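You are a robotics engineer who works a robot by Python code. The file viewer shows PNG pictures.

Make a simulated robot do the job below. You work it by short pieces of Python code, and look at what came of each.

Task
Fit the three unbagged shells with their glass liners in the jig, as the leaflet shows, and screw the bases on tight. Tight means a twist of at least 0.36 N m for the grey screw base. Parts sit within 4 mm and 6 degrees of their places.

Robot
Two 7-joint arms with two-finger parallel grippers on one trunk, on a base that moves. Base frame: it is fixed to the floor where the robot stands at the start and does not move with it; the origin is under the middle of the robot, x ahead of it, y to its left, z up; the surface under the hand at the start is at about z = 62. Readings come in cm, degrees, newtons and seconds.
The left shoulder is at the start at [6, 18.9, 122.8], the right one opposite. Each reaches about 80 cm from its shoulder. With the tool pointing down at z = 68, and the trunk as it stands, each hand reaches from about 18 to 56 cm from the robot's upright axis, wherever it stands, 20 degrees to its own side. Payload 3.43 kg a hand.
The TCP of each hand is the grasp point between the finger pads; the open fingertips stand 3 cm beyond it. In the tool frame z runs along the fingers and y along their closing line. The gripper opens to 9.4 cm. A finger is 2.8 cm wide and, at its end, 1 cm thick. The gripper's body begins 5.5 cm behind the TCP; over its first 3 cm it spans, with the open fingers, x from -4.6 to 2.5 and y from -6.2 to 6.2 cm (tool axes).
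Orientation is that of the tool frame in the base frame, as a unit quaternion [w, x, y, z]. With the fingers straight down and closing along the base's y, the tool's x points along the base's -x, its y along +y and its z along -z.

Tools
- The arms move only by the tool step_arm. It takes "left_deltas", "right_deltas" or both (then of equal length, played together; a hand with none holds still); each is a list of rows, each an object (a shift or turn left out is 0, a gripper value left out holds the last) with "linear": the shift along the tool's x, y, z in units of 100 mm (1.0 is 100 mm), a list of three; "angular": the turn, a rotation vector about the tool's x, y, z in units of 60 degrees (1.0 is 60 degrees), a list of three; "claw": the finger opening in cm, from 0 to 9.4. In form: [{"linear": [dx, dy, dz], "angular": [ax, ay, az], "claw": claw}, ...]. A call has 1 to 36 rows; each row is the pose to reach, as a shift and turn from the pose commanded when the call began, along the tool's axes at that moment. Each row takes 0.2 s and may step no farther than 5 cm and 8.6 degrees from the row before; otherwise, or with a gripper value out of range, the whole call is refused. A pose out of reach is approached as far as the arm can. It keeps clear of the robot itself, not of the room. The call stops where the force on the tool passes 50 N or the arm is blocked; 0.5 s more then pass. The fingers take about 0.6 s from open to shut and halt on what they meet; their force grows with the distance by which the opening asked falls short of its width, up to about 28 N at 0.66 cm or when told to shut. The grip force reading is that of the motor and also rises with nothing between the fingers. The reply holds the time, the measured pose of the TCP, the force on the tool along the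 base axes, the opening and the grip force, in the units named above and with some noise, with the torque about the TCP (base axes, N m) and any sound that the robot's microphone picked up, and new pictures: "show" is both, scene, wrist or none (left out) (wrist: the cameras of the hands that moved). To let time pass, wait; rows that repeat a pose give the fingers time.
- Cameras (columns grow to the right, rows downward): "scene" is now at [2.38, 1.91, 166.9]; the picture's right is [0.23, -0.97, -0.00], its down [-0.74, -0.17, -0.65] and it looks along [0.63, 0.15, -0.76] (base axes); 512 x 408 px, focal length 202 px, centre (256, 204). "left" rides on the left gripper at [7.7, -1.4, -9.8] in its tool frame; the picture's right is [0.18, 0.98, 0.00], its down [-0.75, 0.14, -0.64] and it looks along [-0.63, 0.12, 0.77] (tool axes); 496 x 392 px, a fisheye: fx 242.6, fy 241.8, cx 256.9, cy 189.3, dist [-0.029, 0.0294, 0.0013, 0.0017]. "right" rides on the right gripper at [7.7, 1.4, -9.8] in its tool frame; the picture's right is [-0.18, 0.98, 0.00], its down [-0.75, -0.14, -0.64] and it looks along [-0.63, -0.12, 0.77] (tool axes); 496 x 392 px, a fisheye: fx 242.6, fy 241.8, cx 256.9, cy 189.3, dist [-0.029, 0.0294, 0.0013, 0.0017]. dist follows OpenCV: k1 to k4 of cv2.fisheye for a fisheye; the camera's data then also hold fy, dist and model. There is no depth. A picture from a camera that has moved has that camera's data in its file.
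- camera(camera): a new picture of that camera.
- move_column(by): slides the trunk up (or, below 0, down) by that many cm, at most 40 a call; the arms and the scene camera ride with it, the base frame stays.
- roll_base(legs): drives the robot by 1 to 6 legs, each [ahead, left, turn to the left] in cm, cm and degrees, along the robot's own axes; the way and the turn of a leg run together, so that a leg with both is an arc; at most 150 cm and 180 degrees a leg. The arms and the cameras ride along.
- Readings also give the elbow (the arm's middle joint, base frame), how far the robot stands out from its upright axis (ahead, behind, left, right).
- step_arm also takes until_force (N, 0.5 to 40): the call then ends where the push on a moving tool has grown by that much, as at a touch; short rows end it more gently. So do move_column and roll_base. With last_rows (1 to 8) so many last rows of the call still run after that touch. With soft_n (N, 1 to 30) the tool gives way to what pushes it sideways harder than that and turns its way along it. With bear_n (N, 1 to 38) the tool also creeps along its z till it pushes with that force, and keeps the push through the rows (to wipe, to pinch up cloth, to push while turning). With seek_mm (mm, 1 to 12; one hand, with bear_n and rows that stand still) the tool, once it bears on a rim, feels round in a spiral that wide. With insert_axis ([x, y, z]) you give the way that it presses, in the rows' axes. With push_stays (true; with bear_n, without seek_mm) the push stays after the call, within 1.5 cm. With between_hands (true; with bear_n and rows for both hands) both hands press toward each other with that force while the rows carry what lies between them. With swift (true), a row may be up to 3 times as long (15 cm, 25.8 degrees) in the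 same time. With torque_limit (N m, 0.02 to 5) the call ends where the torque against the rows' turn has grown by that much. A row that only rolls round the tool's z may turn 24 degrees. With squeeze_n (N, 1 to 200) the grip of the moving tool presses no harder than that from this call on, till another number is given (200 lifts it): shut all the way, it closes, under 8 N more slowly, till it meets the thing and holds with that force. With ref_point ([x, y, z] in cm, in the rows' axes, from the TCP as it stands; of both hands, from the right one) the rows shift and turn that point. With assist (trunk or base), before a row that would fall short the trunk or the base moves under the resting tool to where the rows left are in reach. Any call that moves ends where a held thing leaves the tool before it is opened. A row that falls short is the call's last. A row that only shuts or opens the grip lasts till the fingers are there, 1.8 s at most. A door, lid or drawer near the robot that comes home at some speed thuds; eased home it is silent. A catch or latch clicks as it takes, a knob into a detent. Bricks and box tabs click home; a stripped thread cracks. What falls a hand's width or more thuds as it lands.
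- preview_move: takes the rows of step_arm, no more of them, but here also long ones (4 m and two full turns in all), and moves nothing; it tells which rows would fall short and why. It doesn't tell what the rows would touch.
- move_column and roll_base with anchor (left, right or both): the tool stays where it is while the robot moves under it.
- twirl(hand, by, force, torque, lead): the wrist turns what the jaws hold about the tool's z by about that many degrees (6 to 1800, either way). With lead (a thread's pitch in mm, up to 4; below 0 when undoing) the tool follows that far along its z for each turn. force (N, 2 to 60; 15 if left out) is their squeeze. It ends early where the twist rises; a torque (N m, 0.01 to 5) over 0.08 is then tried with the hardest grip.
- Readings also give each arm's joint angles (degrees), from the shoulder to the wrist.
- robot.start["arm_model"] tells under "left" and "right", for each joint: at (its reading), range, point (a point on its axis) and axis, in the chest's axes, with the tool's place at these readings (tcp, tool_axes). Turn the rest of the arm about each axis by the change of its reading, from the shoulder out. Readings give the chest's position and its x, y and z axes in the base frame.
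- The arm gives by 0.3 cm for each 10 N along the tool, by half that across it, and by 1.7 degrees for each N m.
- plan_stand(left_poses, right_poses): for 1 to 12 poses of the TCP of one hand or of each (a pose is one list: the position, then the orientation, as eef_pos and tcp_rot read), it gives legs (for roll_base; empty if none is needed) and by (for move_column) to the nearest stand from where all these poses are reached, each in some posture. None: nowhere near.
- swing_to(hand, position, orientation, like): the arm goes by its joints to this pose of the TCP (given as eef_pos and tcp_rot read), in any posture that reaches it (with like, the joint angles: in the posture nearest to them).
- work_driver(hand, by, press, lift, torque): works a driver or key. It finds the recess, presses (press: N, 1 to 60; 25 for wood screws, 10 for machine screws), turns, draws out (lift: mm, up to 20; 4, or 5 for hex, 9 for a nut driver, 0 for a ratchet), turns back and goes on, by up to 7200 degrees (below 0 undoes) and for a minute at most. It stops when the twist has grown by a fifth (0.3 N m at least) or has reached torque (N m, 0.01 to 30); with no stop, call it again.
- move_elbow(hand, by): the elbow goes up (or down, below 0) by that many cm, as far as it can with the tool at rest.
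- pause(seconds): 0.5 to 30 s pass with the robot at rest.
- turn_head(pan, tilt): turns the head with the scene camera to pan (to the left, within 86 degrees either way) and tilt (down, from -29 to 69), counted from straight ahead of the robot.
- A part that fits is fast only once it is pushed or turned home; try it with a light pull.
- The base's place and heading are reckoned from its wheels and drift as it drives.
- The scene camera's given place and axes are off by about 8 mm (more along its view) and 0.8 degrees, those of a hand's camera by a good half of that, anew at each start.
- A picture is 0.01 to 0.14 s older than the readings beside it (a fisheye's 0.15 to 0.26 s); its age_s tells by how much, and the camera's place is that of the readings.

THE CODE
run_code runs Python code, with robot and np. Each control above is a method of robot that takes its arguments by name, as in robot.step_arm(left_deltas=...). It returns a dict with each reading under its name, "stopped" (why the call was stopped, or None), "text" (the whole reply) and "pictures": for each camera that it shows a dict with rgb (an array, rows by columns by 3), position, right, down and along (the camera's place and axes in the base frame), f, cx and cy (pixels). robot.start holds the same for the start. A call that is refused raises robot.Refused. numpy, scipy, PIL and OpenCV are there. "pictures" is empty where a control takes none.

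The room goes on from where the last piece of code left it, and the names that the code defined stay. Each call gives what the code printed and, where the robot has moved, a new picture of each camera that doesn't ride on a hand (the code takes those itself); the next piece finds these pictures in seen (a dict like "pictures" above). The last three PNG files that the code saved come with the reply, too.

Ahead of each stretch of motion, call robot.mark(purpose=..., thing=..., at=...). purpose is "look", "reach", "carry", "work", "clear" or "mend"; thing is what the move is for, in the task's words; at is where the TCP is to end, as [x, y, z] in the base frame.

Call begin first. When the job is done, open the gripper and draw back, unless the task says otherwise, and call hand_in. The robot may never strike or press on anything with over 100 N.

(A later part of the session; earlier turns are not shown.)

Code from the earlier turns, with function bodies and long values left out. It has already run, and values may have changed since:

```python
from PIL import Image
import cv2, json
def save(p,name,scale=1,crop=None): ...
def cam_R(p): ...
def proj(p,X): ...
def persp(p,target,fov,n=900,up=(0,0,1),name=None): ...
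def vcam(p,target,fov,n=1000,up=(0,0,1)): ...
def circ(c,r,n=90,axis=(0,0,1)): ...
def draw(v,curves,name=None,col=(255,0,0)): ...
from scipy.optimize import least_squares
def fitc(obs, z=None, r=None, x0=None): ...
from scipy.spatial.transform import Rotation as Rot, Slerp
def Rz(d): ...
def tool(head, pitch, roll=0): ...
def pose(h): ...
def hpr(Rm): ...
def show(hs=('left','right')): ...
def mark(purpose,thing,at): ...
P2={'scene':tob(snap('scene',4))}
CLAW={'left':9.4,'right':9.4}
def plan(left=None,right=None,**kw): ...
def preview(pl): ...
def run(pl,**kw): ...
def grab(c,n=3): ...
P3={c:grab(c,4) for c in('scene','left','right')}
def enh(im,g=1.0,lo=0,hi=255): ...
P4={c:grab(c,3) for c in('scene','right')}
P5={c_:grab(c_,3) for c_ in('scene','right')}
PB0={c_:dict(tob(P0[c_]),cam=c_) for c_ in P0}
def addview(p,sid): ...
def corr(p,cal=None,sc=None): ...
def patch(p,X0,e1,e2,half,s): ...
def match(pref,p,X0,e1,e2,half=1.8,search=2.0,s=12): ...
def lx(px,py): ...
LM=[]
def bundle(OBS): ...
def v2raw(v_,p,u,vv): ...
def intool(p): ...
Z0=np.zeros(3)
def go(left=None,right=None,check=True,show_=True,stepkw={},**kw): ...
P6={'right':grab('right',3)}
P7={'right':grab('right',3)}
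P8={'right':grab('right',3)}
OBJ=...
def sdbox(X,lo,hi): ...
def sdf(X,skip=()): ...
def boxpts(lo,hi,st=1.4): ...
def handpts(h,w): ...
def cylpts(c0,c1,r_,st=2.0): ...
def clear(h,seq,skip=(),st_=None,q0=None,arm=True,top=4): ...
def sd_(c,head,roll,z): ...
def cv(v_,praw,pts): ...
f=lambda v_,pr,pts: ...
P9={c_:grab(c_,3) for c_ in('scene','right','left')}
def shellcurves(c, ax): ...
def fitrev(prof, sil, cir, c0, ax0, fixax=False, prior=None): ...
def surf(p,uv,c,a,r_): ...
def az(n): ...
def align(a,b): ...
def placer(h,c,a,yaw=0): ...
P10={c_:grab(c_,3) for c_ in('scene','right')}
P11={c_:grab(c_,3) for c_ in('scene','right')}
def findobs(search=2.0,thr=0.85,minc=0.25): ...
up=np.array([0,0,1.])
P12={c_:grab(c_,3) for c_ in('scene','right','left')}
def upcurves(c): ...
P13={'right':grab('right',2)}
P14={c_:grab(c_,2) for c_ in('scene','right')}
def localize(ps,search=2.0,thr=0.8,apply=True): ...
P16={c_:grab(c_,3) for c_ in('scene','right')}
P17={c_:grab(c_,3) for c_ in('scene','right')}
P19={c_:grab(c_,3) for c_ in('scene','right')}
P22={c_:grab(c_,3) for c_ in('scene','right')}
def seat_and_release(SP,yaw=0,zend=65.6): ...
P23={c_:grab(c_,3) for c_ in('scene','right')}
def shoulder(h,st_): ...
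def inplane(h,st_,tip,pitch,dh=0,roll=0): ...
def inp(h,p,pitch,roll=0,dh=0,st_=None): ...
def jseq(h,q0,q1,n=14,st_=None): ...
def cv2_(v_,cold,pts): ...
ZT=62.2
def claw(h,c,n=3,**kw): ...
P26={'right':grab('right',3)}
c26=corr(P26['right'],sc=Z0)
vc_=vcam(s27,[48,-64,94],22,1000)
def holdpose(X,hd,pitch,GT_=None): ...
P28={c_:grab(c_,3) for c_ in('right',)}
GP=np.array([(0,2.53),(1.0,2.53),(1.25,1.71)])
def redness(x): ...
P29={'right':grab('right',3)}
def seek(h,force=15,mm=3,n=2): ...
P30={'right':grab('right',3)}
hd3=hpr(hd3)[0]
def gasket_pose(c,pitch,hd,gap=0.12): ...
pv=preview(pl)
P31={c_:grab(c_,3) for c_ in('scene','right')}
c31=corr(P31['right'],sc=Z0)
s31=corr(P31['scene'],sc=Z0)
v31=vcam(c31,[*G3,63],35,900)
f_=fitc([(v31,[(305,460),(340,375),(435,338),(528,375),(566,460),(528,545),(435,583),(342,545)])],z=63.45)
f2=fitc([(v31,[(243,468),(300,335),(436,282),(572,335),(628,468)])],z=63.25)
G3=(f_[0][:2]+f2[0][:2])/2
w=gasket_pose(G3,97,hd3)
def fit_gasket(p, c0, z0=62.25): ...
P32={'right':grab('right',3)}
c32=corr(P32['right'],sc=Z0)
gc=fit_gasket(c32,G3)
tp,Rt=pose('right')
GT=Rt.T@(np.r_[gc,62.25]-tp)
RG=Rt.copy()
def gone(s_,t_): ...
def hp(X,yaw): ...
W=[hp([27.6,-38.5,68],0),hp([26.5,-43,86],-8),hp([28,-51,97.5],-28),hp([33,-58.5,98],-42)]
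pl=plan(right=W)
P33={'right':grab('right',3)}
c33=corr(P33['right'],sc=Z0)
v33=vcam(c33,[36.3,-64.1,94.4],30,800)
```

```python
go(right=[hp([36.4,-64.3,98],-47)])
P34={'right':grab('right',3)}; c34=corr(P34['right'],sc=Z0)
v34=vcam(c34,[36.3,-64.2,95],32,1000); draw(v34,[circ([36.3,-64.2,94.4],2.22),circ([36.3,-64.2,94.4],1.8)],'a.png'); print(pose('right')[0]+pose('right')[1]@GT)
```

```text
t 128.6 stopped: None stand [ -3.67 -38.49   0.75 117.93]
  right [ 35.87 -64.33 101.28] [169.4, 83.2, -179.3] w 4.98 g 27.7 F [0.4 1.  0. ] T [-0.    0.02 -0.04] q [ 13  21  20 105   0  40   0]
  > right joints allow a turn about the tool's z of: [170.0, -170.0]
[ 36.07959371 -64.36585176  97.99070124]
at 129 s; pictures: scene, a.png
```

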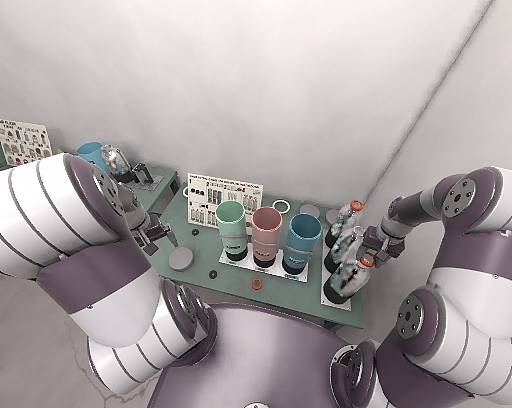

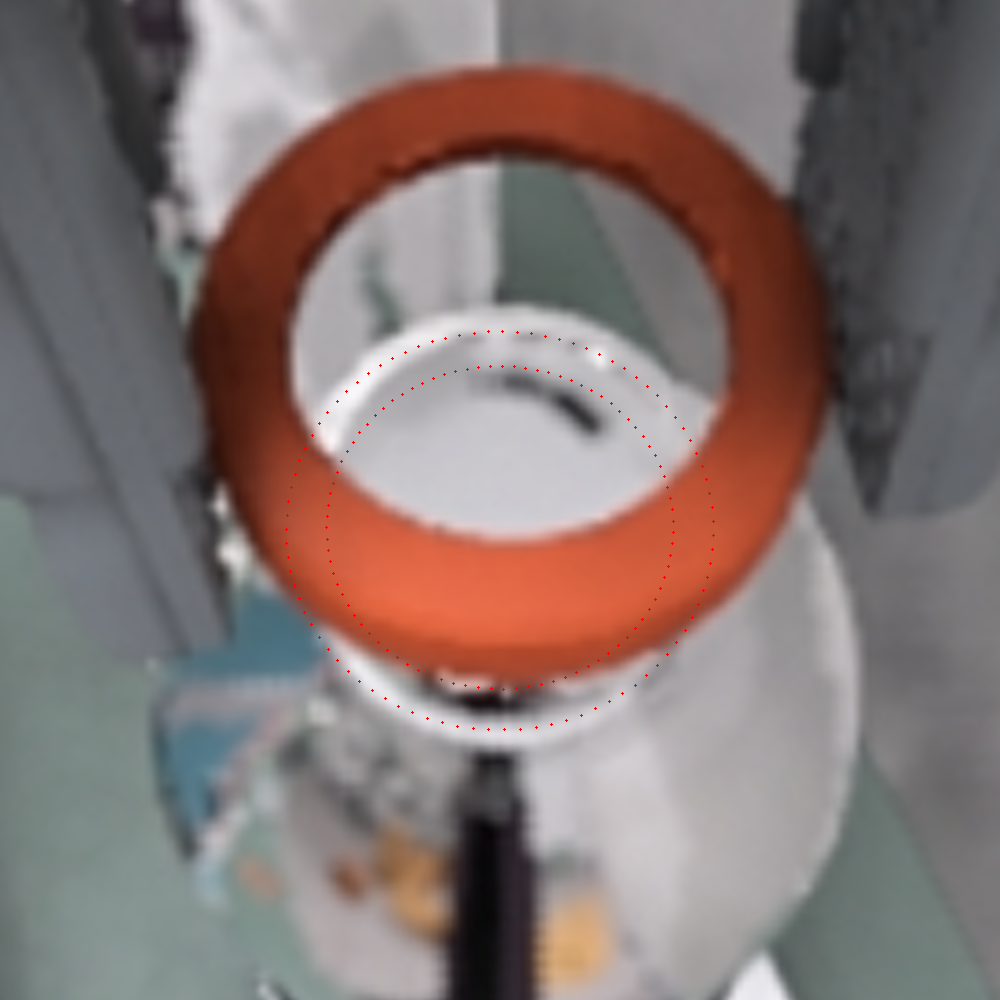

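```python
mm=[(318,415),(400,328),(505,304),(610,335),(685,400),(345,680),(420,733),(500,747),(580,730),(650,675)]
for z in (94.4,95,95.5): print(z,fitc([(v34,mm)],z=z))
print(fitc([(v34,mm),(v33,[(305,290),(272,325),(256,380)])],x0=94.5))
ms=[(618,730),(640,688),(692,668),(742,688),(763,730),(742,772),(692,790),(640,772)]
print(fitc([(vc_,ms)],z=94.4),fitc([(v34,mm),(vc_,ms)],x0=94.5))
s34=corr(grab('scene',3),sc=Z0); vv=vcam(s34,[45,-64,94],25,1000); draw(vv,[circ([36.35,-64.2,94.4],2.22),circ([50.1,-64.1,94.4],2.22),circ([63.6,-63.9,94.9],2.5),circ([36.08,-64.37,98],2.5)],'a.png');
```

```text
94.4 (array([ 36.36, -64.25,  94.4 ,   2.4 ]), np.float64(0.072))
95 (array([ 36.14, -64.16,  95.  ,   2.31]), np.float64(0.069))
95.5 (array([ 35.96, -64.08,  95.5 ,   2.24]), np.float64(0.067))
(array([ 36.02, -64.18,  95.18,   2.26]), np.float64(0.09))
(array([ 36.53, -64.44,  94.4 ,   2.3 ]), np.float64(0.049)) (array([ 36.07, -64.1 ,  95.22,   2.28]), np.float64(0.061))
at 129 s; pictures: a.png
```

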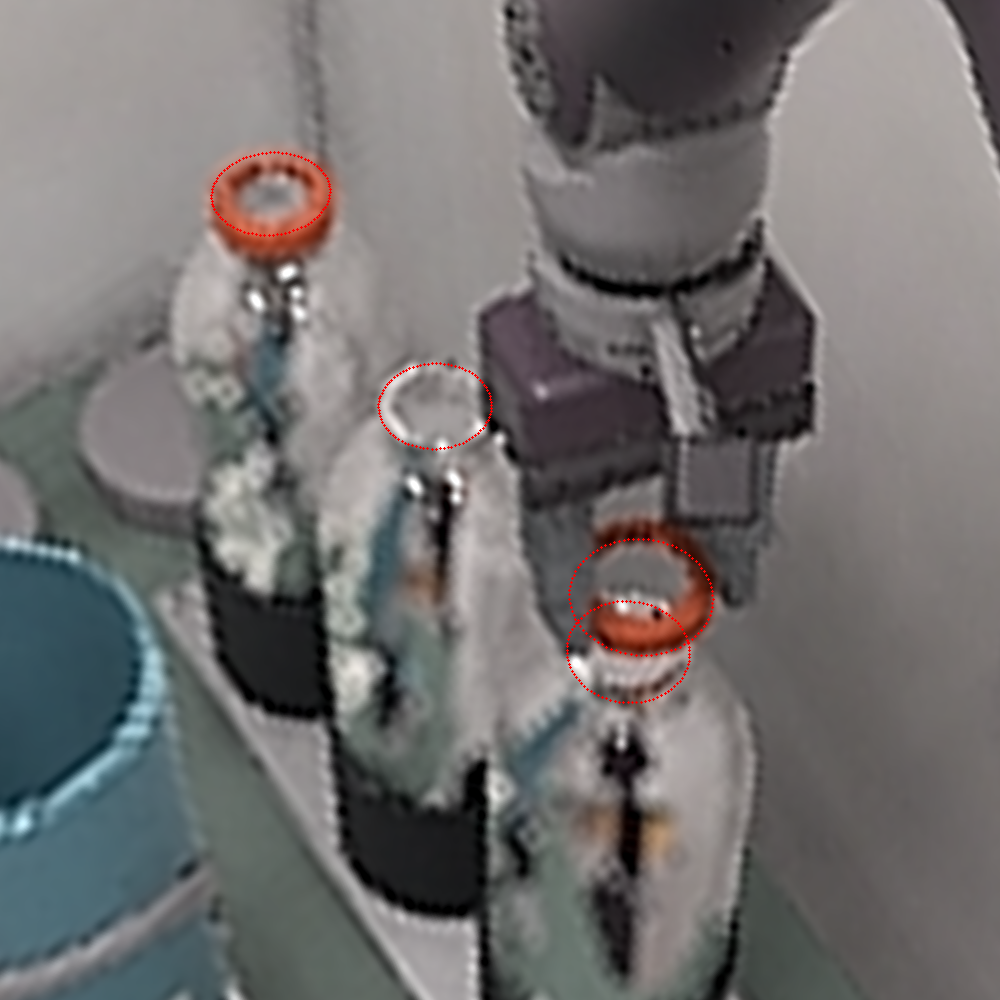

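```python
def press_gasket(M,yaw):
    mark('work','orange gasket',hp([*M,93.7],yaw)[0])
    r=go(right=[hp([*M,95.3],yaw),hp([*M,93.3],yaw)],vl=[1.2,0.3],win=1,stepkw=dict(until_force=4))
    tp,Rt=pose('right'); print('gasket bottom',tp+Rt@GT)
    if 'snap' not in r['text']: r=seek('right',15,3)
    tp,Rt=pose('right'); print('gasket bottom',tp+Rt@GT); return r
M1=np.array([36.42,-64.3])
press_gasket(M1,-47)
P35={'right':grab('right',3)}; c35=corr(P35['right'],sc=Z0)
v35=vcam(c35,[*M1,94],45,900); draw(v35,[circ([*M1,94.4],2.2)],'a.png');
```

```text
t 131.3 stopped: stopped in row 9 (right hand): the force on the tool changed by as much as was asked; the commanded pose now lies on the row's line, as far along as the tool got stand [ -3.66 -38.49   0.75 117.92]
  right [ 36.43 -64.43  97.57] [171.4, 83.0, -177.8] w 4.98 g 27.7 F [-0.3 -0.7 -0.5] T [-0.02  0.04 -0.02] q [ 12  26  23 103   0  35   0]
  > right joints allow a turn about the tool's z of: [170.0, -170.0] / stopped in row 9 (right hand): the force on the tool changed by as much as was asked; the commanded pose now lies on the row's line, as far along as the tool got
gasket bottom [ 36.63008206 -64.46337535  94.28015552]
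t 134.1 stopped: stopped in row 2 (right hand): it sank and bears again, or is held from two sides; the commanded pose is now the measured one stand [ -3.66 -38.48   0.75 117.91]
  right [ 36.54 -64.62  96.85] [168.2, 82.6, 179.0] w 4.98 g 28.2 F [-0.3  0.3  2.4] T [ 0.05  0.07 -0.01] q [ 13  27  23 102   0  35  -1]
  > right joints allow a turn about the tool's z of: [170.0, -170.0] / the right tool went since the first touch: [0.13, -0.17, -0.64] / heard: snap / stopped in row 2 (right hand): it sank and bears again, or is held from two sides; the commanded pose is now the measured one
gasket bottom [ 36.72420542 -64.62776396  93.5588165 ]
at 134 s; pictures: scene, a.png
```

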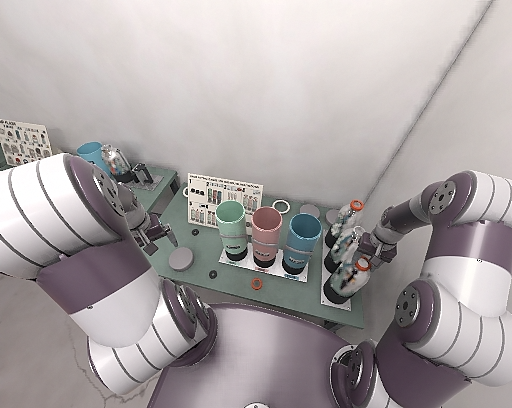

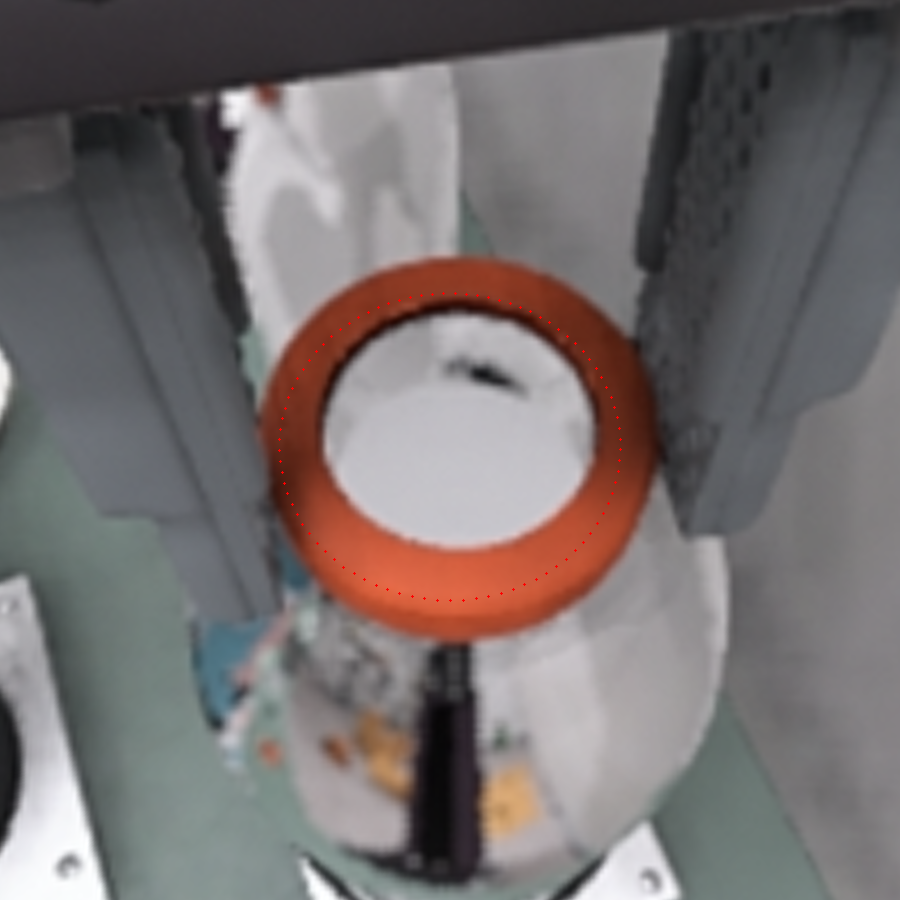

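```python
tp,Rt=pose('right'); G2=np.array([30.1,-27.8])
w=gasket_pose(G2,90,5)
W=[(tp+[-0.3,0,4.5],Rt),(np.array([29,-54,101.5]),tool(0,94)),(np.array([27,-38,92]),tool(5,92)),(np.array([29,-29,78]),tool(5,90)),(w[0]+[0,0,5],w[1])]
CLAW['right']=6.8
pl=plan(right=W); pl['right']=[(tp,Rt,6.8)]*2+[(a,b,6.8) for a,b,c_ in pl['right']]
clear('right',pl['right'][4:]); pv=preview(pl)
if 'every row' in pv['text']:
    mark('reach','orange gasket',w[0]); run(pl); show(['right'])
P36={c_:grab(c_,3) for c_ in('right',)}
c36=corr(P36['right'],sc=Z0); G2=fit_gasket(c36,G2)
v36=vcam(c36,[*G2,63],35,700); draw(v36,[circ([*G2,63.45],1.71),circ([*G2,62.25],2.55)],'a.png');
```

```text
right clearance [(1.9, 'arm', 'pink', 15), (2.6, 'wrist', 'pink', 15), (2.7, 'hand', 'liner1', 0), (2.7, 'hand', 'pink', 15)]
   ik err 0.0 min margin 18 min|J6| 11 end q [-46  77  20  70   0  13  42]
20 rows: every row is in reach
t 139.5 stopped: None stand [ -3.7  -38.32   0.75 117.93]
  right [ 30.24 -27.51  70.14] [4.9, 89.8, 0.0] w 6.74 g 0.0 F [ 0.1  0.9 -0.9] T [-0.01  0.01 -0.02] q [-46  74  26  65   0  15  42]
  > right joints allow a turn about the tool's z of: [130.0, -210.0]
gasket [ 3.029e+01 -2.781e+01 -2.000e-02] rms px 0.5
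at 140 s; pictures: scene, a.png
```

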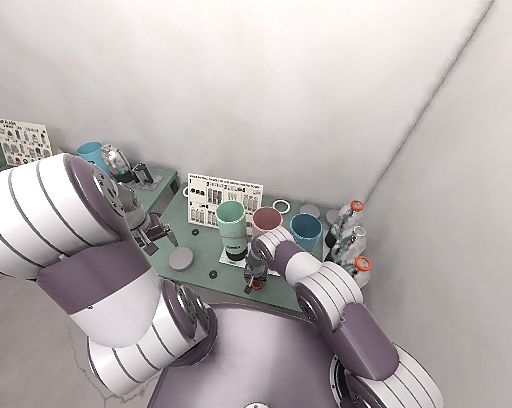

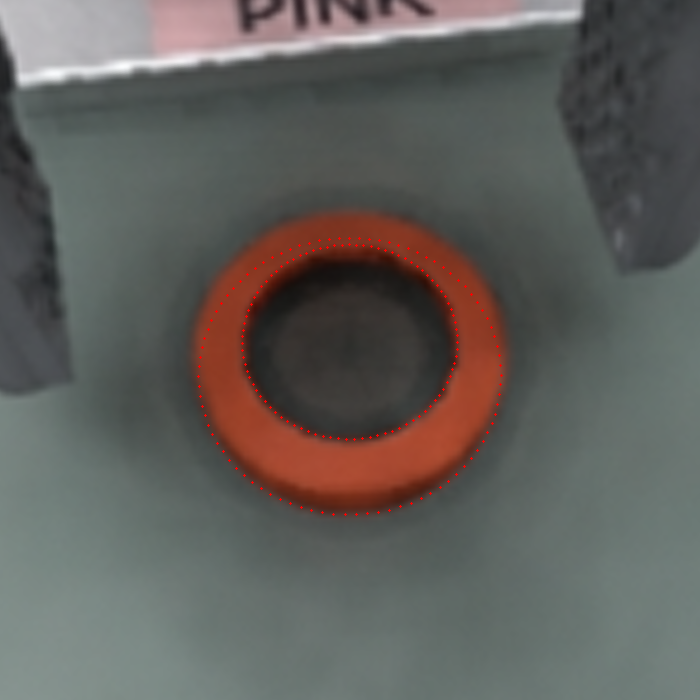

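```python
w=gasket_pose(G2,90,5)
r=go(right=[(w[0]+[0,0,1.5],w[1]),w],vl=[2.5,1.0],win=2,stepkw=dict(until_force=4))
claw('right',3.5,n=2)
P37={'right':grab('right',3)}; gc=fit_gasket(corr(P37['right'],sc=Z0),G2)
tp,Rt=pose('right'); GT=Rt.T@(np.r_[gc,62.25]-tp); RG=Rt.copy(); print(GT)
OBJ.pop('g2',None); gone(30.3,-28)
M2=np.array([50.15,-64.15])
W=[hp([29,-28.5,68],0),hp([27,-38,88],0),hp([30,-54,99],-5),hp([41,-62,99.5],-10),hp([*M2,98],-12)]
pl=plan(right=W); clear('right',pl['right'])
mark('carry','orange gasket',hp([*M2,93.7],-12)[0])
go(right=W)
P38={'right':grab('right',3)}; c38=corr(P38['right'],sc=Z0)
v38=vcam(c38,[*M2,95],32,1000); draw(v38,[circ([*M2,94.4],2.3)],'a.png'); print(pose('right')[0]+pose('right')[1]@GT)
```

```text
t 141.9 stopped: None stand [ -3.7  -38.32   0.75 117.93]
  right [ 30.19 -27.95  65.24] [4.8, 89.7, 0.0] w 6.74 g 0.1 F [ 0.2  0.4 -0.1] T [ 0.01 -0.01 -0.01] q [-46  84  24  57   0  14  41]
  > right joints allow a turn about the tool's z of: [130.0, -210.0]
t 142.7 stopped: None stand [ -3.7  -38.32   0.75 117.94]
  right [ 30.21 -27.94  65.27] [4.8, 89.8, 0.0] w 5.05 g 28.2 F [ 0.3 -0.5  0.8] T [0.01 0.01 0.01] q [-46  84  24  57   0  14  41]
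  > right joints allow a turn about the tool's z of: [130.0, -210.0]
gasket [ 30.38 -27.79   0.  ] rms px 0.9
[-0.17431137  0.12361989  3.02067364]
right clearance [(0.8, 'hand', 'table', 0), (2.0, 'arm', 'pink', 0), (2.7, 'wrist', 'pink', 0), (2.8, 'hand', 'pink', 0)]
   ik err 0.0 min margin 7 min|J6| 7 end q [ 9 44  6 81  0 48 -2]
t 147.1 stopped: None stand [ -3.53 -38.55   0.75 117.78]
  right [ 49.97 -64.25 101.2 ] [-6.8, 89.5, 0.0] w 5.05 g 28.2 F [ 0.5 -0.1  0. ] T [ 0.01  0.01 -0.05] q [ 9 40 14 77  1 49 -2]
  > right joints allow a turn about the tool's z of: [170.0, -170.0]
[ 50.17420104 -64.12477408  98.18091961]
at 147 s; pictures: scene, a.png
```

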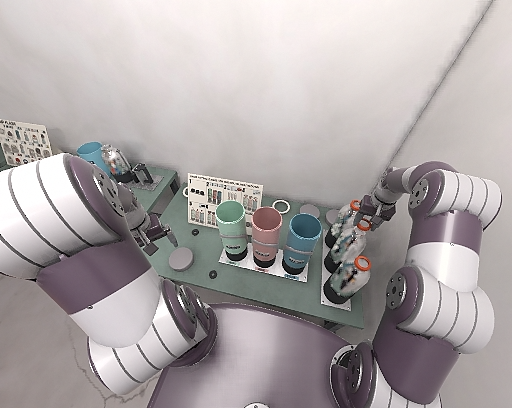

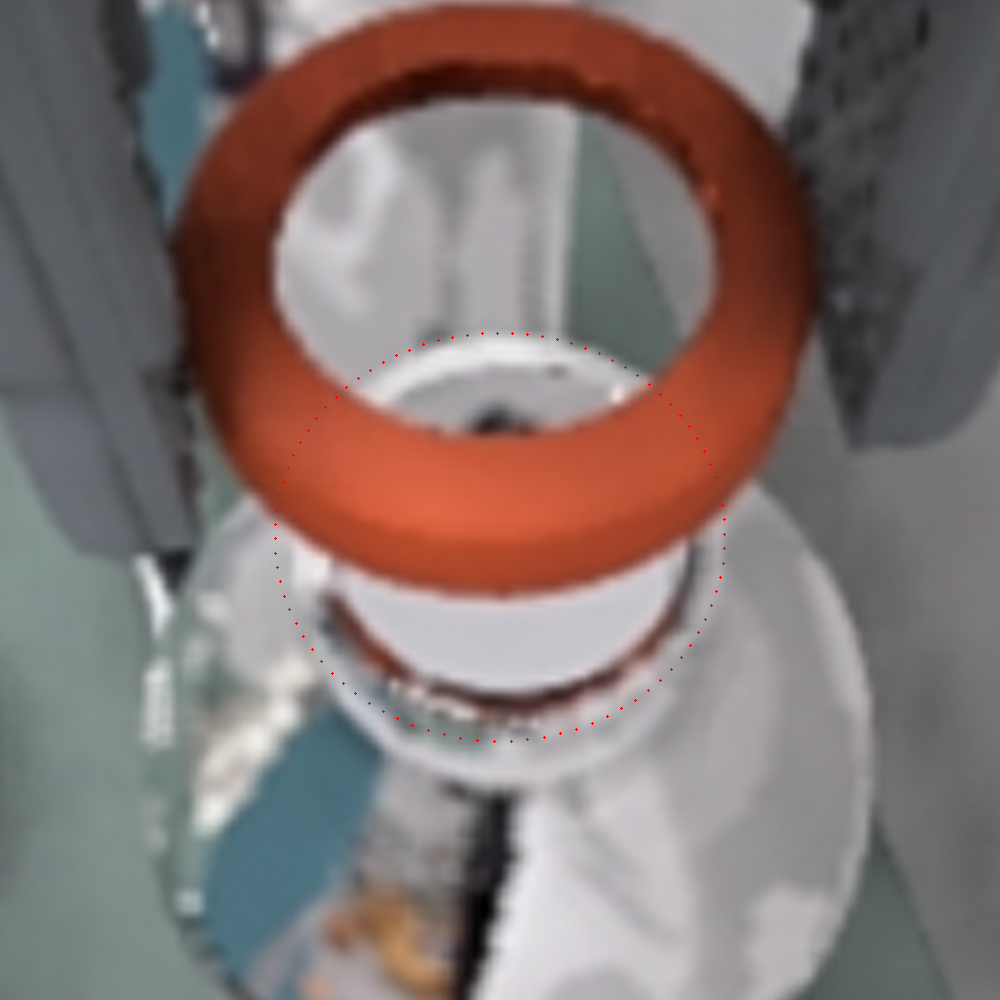

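```python
M2=np.array([50.25,-64.27])
press_gasket(M2,-12)
P39={'right':grab('right',3)}; c39=corr(P39['right'],sc=Z0)
v39=vcam(c39,[*M2,94],45,800); draw(v39,[circ([*M2,94.4],2.2)],'a.png');
```

```text
t 149.5 stopped: stopped in row 7 (right hand): the force on the tool changed by as much as was asked; the commanded pose now lies on the row's line, as far along as the tool got stand [ -3.53 -38.55   0.75 117.77]
  right [ 50.01 -64.27  97.74] [-7.1, 89.8, 0.0] w 5.05 g 28.0 F [-0.1 -0.4 -0.4] T [0.04 0.01 0.  ] q [ 9 43 16 76  0 45 -2]
  > right joints allow a turn about the tool's z of: [170.0, -170.0] / stopped in row 7 (right hand): the force on the tool changed by as much as was asked; the commanded pose now lies on the row's line, as far along as the tool got
gasket bottom [ 50.20284672 -64.16855453  94.71994258]
t 166.6 stopped: None stand [ -3.66 -38.34   0.75 117.85]
  right [ 50.32 -64.42  97.13] [-6.3, 88.7, -0.0] w 5.05 g 28.0 F [-0.3 -0.2  7.7] T [0.02 0.   0.05] q [10 45 16 74  2 46 -4]
  > right joints allow a turn about the tool's z of: [170.0, -170.0] / the right tool went since the first touch: [0.28, -0.01, -0.5]
gasket bottom [ 50.50483053 -64.24812996  94.11218203]
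at 167 s; pictures: scene, a.png
```

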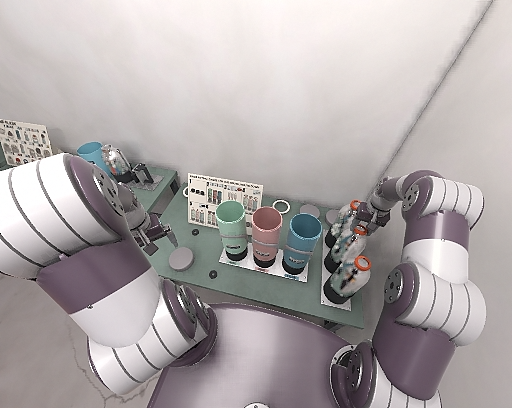

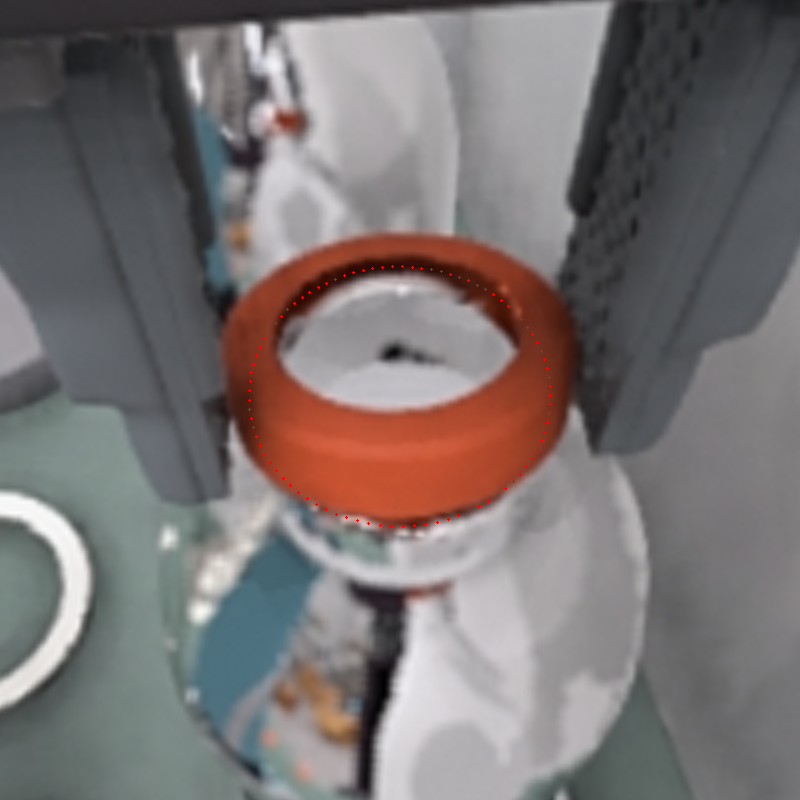

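```python
tp,Rt=pose('right'); gc=tp+Rt@GT
cg,ag=fitrev(GP,[],[(v39,1.2,1.7,[(277,345),(315,285),(400,259),(485,285),(521,340),(480,392),(400,411),(320,393)]),(v39,0.0,2.55,[(240,440),(300,497),(400,523),(500,497),(560,440)]),(v39,0.95,2.55,[(222,355),(270,278),(400,232),(530,278),(579,350)])],gc,up,prior=0.15)
print('gasket now',cg,ag,'nominal',gc)
# neck root ring and body outline of the liner
for z in (92.2,92.6): print(z,fitc([(v39,[(283,525),(330,570),(400,588),(470,570),(515,530)])],z=z),fitc([(v38,[(325,700),(400,762),(500,787),(600,765),(680,700)])],z=z))
v39b=vcam(c39,[*M2,94],30,1000); draw(v39b,[circ(cg,2.55,axis=ag),circ(cg+1.2*ag,1.7,axis=ag),circ([*M2,94.5],2.2)],'a.png')
s39=corr(grab('scene',3),sc=Z0); persp(s39,[50,-64,95],14,700,name='b.png');
```

```text
fit [ 50.48 -64.34  93.92] [ 0.2535 -0.0577  0.9656] tilt 15.07 res [-0.06  0.06  0.03  0.06 -0.03  0.    0.03  0.01  0.01  0.03 -0.02  0.02
  0.01 -0.01  0.02 -0.1   0.03 -0.03]
gasket now [ 50.48153703 -64.3364012   93.92091687] [ 0.25351633 -0.05773789  0.96560644] nominal [ 50.50483053 -64.24812996  94.11218203]
92.2 (array([ 50.15, -64.26,  92.2 ,   2.21]), np.float64(0.003)) (array([ 50.48, -64.28,  92.2 ,   2.45]), np.float64(0.003))
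92.6 (array([ 49.95, -64.21,  92.6 ,   2.15]), np.float64(0.003)) (array([ 50.31, -64.23,  92.6 ,   2.4 ]), np.float64(0.003))
at 167 s; pictures: a.png, b.png
```

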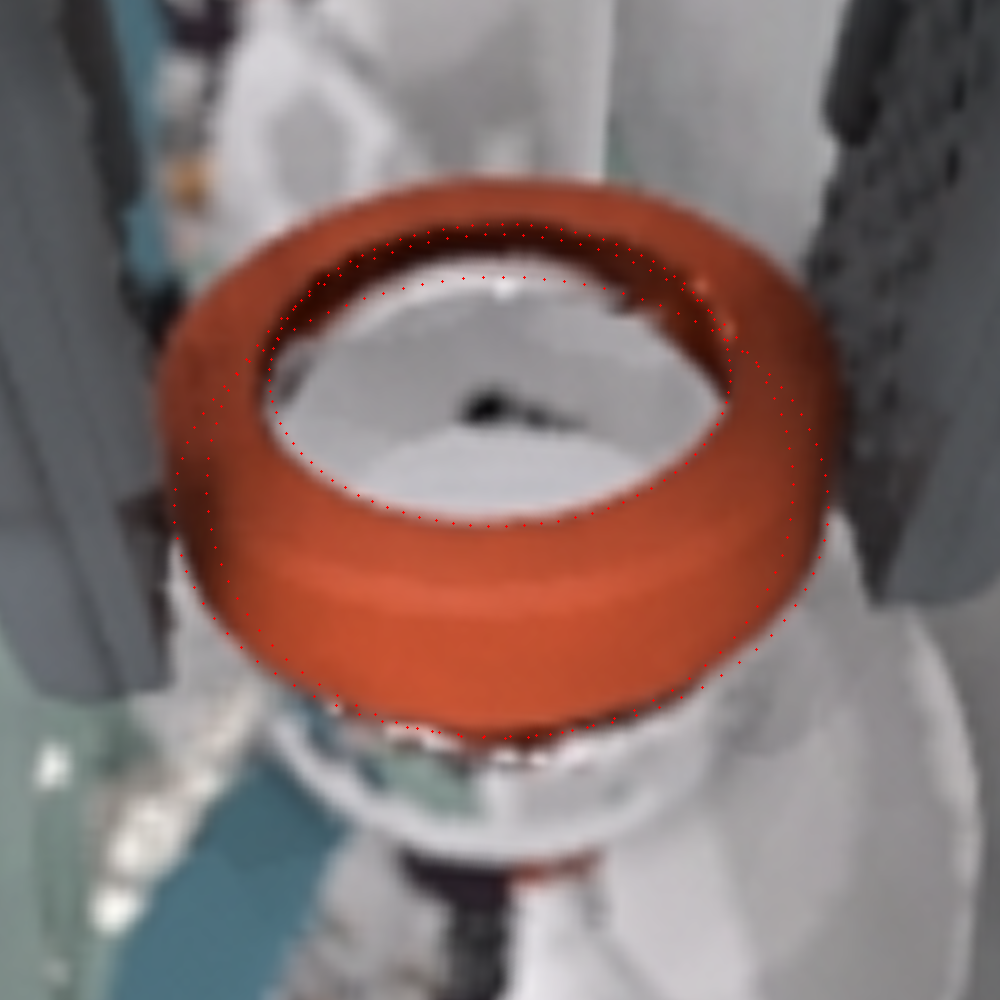

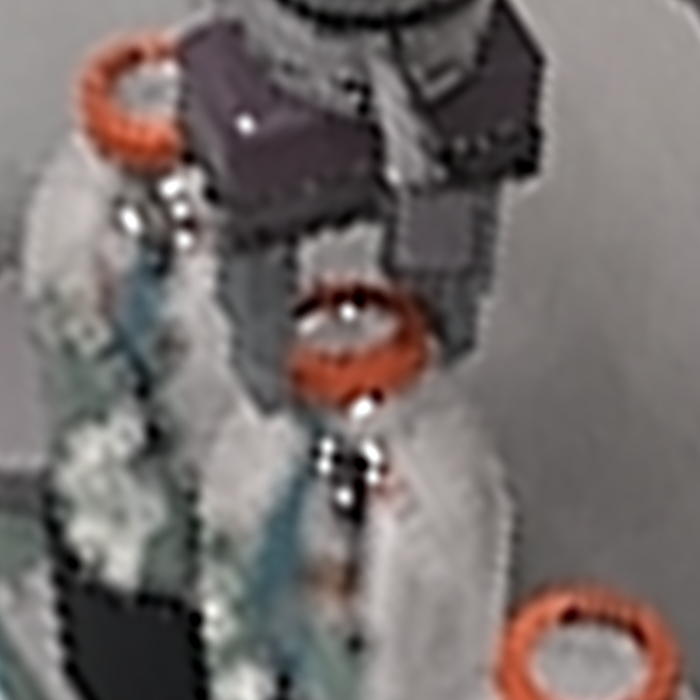

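```python
tp,Rt=pose('right'); GT=Rt.T@(cg-tp); GA=Rt.T@ag
RG=align(ag,up)@Rt
mark('mend','orange gasket',hp([50.2,-64.27,93.7],0)[0])
go(right=[(tp+[0,0,1.3],Rt),hp([50.15,-64.27,96.6],0)],vl=1.0,va=5,win=2)
P40={'right':grab('right',4)}; c40=corr(P40['right'],sc=Z0); tp,Rt=pose('right'); gc=tp+Rt@GT; print(gc,Rt@GA)
v40=vcam(c40,[*M2,95.5],34,1100); draw(v40,[circ(gc,2.55,axis=Rt@GA),circ(gc+1.2*Rt@GA,1.7,axis=Rt@GA),circ([*M2,94.45],2.22)],'a.png');
```

```text
t 168.3 stopped: None stand [ -3.49 -38.44   0.75 117.91]
  right [ 49.28 -64.29  99.21] [-8.5, 75.6, -1.2] w 5.05 g 28.3 F [-0.2 -0.   0. ] T [-0.01 -0.02 -0.03] q [ 9 30 23 89  0 23 -2]
  > right joints allow a turn about the tool's z of: [170.0, -170.0]
[ 50.22857289 -64.39517065  96.14029847] [ 0.00579668 -0.00314743  0.99997825]
at 168 s; pictures: scene, a.png
```

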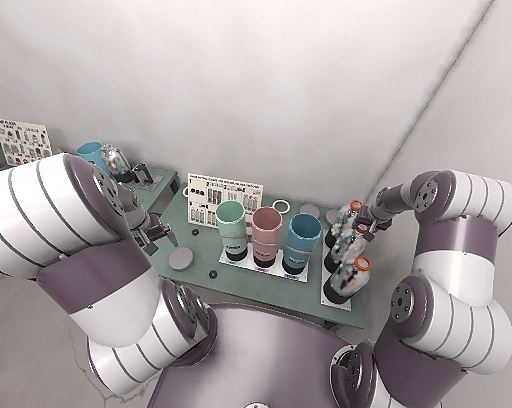

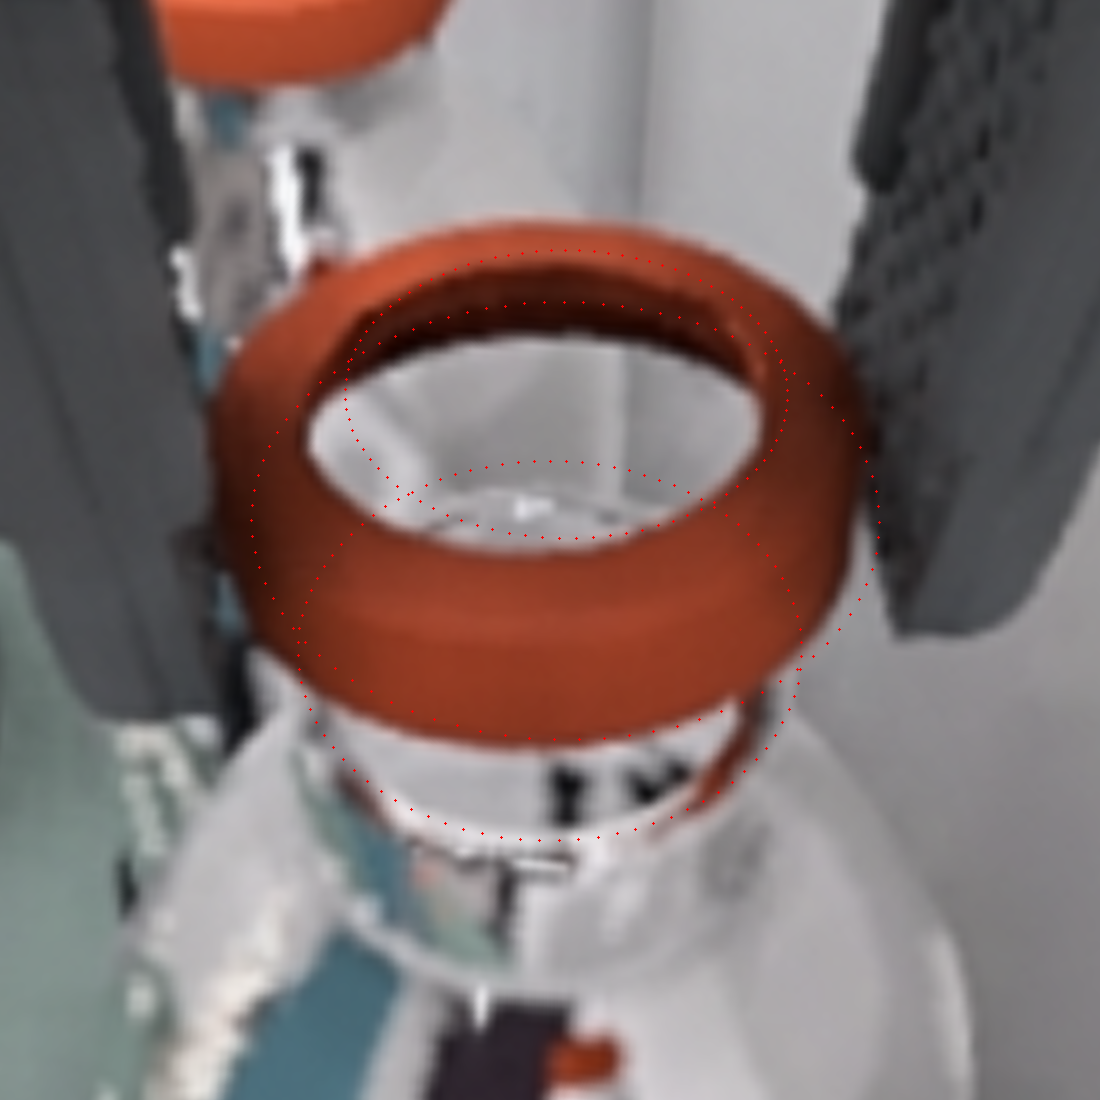

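```python
ALLP=[P2,P3,P4,P5,P6,P7,P8,P9,P10,P11,P12,P13,P14,P16,P17,P19,P22,P23,P26,P28,P29,P30,P31,P32,P33,P34,P35,P36,P37,P38,P39,P40]
NOM={}
for h in('left','right'):
    ps=[PP[h] for PP in ALLP if h in PP and 'tcp' in PP[h]]
    pos=np.array([p['tcp'][1].T@(p['position']-p['tcp'][0]) for p in ps]); Rs=Rot.from_matrix([p['tcp'][1].T@cam_R(p).T for p in ps])
    print(h,len(ps),pos.mean(0).round(2),pos.std(0).round(2),Rs.mean().as_matrix().T.round(3),np.degrees((Rs*Rs.mean().inv()).as_rotvec()).std(0).round(2))
    NOM[h]=(pos.mean(0),Rs.mean().as_matrix())
Mm=np.diag([1,-1,1.]); RcR=NOM['right'][1]
NOM['left']=(Mm@NOM['right'][0],Mm@RcR@np.diag([-1,1,1.]))
print(NOM['left'][1].T.round(3))
def tied(p):
    q=dict(p); tp,Rt=p['tcp']; pos,Rc=NOM[p['cam']]; Rc=Rt@Rc
    q.update(position=tp+Rt@pos,right=Rc[:,0],down=Rc[:,1],along=Rc[:,2]); return corr(q,sc=Z0)
def look(h,n=3): return tied(grab(h,n))
c40t=tied(P40['right']); tp,Rt=pose('right')
v40=vcam(c40t,[*M2,95.6],34,1100); gc=tp+Rt@GT
draw(v40,[circ(gc,2.55,axis=Rt@GA),circ(gc+1.2*Rt@GA,1.7,axis=Rt@GA),circ([*M2,94.45],2.22)],'a.png'); print(GT)
```

```text
left 4 [ 7.62 -1.43 -9.92] [0.04 0.02 0.04] [[ 0.185  0.983 -0.   ]
 [-0.753  0.142 -0.642]
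 [-0.631  0.119  0.767]] [0.03 0.05 0.07]
right 32 [ 7.75  1.48 -9.84] [0.11 0.11 0.08] [[-0.184  0.983  0.001]
 [-0.754 -0.141 -0.642]
 [-0.631 -0.119  0.767]] [0.09 0.07 0.07]
[[ 0.184  0.983 -0.001]
 [-0.754  0.141 -0.642]
 [-0.631  0.119  0.767]]
[-0.16172726  0.02896099  3.20987748]
at 168 s; pictures: a.png
```

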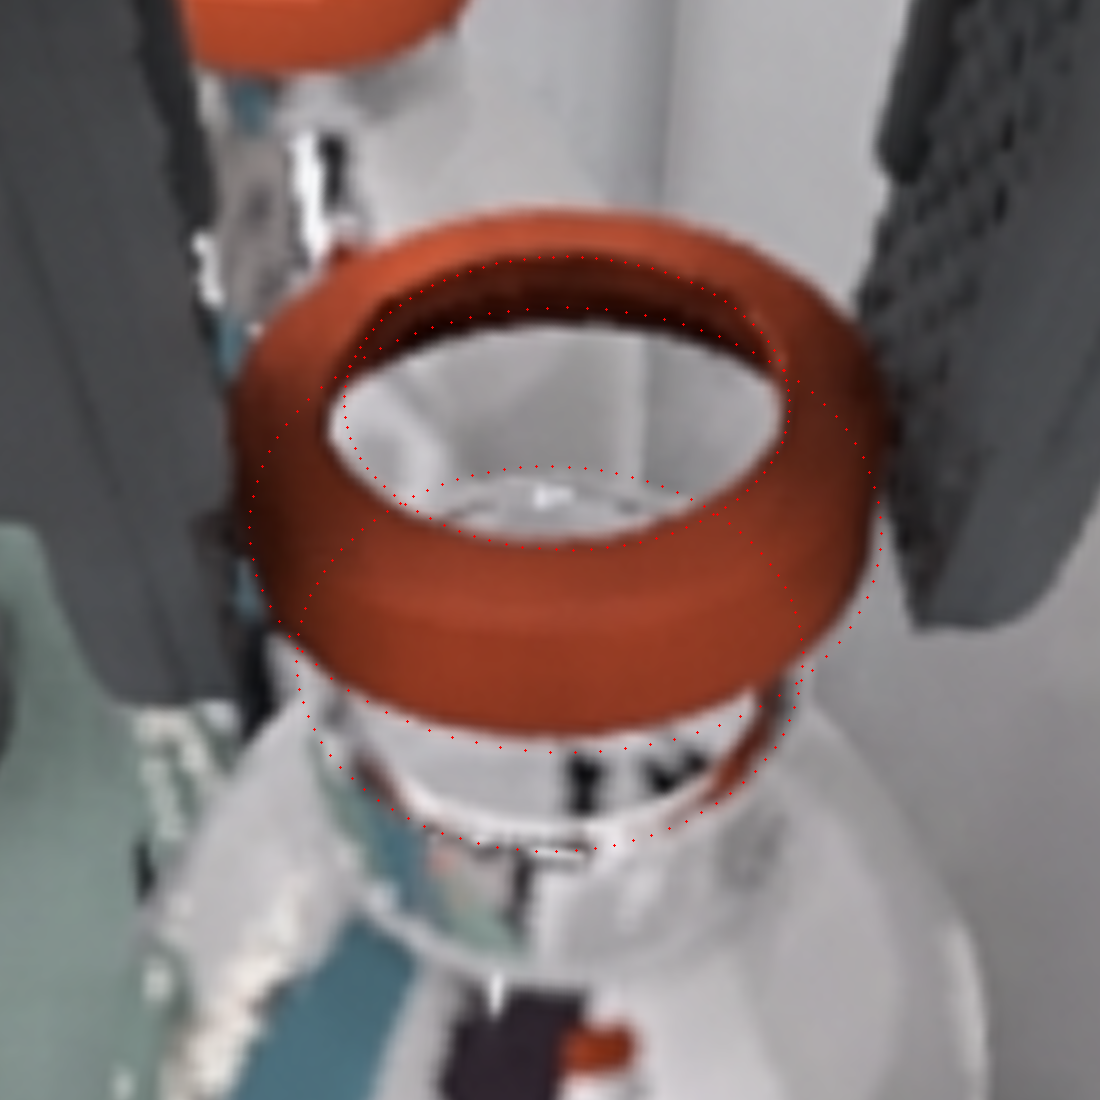

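```python
cg,ag=fitrev(GP,[],[(v40,1.2,1.7,[(327,415),(385,305),(560,252),(735,305),(787,410),(730,492),(555,545),(385,495)]),(v40,0.0,2.52,[(262,610),(380,705),(555,738),(730,700),(845,600)]),(v40,0.95,2.55,[(230,420),(330,265),(555,207),(790,270),(888,415)])],gc,up,prior=0.3)
mo=fitc([(v40,[(303,670),(340,770),(440,835),(553,853),(665,835),(765,770),(803,670),(553,472),(450,495),(660,495)])],z=94.45); print(mo)
GT=Rt.T@(cg-tp); GA=Rt.T@ag; RG=align(ag,up)@Rt; print(GT)
M2=mo[0][:2]+[-0.03,0]
r=go(right=[hp([*M2,95.1],0),hp([*M2,93.3],0)],vl=[1.0,0.3],win=1,stepkw=dict(until_force=6))
tp,Rt=pose('right'); print('gasket bottom',tp+Rt@GT)
c41=look('right'); v41=vcam(c41,[*M2,94.4],34,900); draw(v41,[circ([*M2,94.45],2.22)],'a.png');
```

```text
fit [ 50.27 -64.33  96.22] [-0.0096  0.0124  0.9999] tilt 0.9 res [-0.05  0.03  0.05  0.   -0.06 -0.02  0.   -0.01 -0.05  0.    0.04  0.04
  0.02  0.04 -0.04 -0.02 -0.02 -0.  ]
(array([ 50.16, -64.28,  94.45,   2.18]), np.float64(0.024))
[-0.20977805  0.09451345  3.14079294]
t 170.8 stopped: stopped in row 9 (right hand): the force on the tool changed by as much as was asked; the commanded pose now lies on the row's line, as far along as the tool got stand [ -3.47 -38.46   0.75 117.91]
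  right [ 49.11 -64.06  96.58] [-5.9, 76.1, 1.5] w 5.05 g 28.1 F [ 0.3 -0.3 -0.2] T [ 0.06 -0.05  0.  ] q [10 33 24 88  2 20 -3]
  > right joints allow a turn about the tool's z of: [170.0, -170.0] / heard: snap / stopped in row 9 (right hand): the force on the tool changed by as much as was asked; the commanded pose now lies on the row's line, as far along as the tool got
gasket bottom [ 50.07120737 -64.0690206   93.58153678]
at 171 s; pictures: scene, a.png
```

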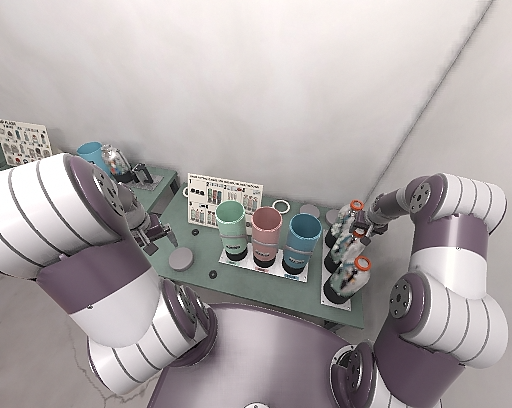

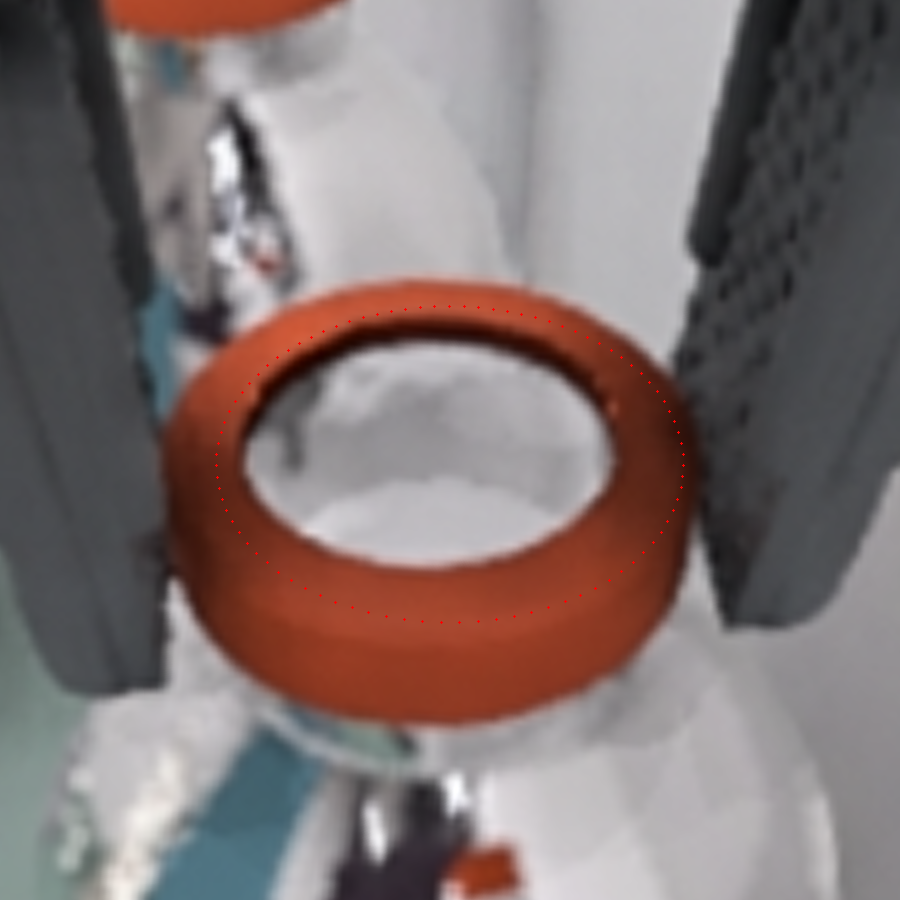

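```python
c4=corr(P4['right']); c8=corr(P8['right'])
v=vcam(c4,[63.5,-64,81],50,1400); Image.fromarray(enh(v['rgb'],1.3,60,255)).save('a.png')
vq=vcam(corr(PB0['left']),[50,-64,80],30,1200); Image.fromarray(enh(vq['rgb'],3,100,255)).save('b.png')
```

```text
at 171 s; pictures: a.png, b.png
```

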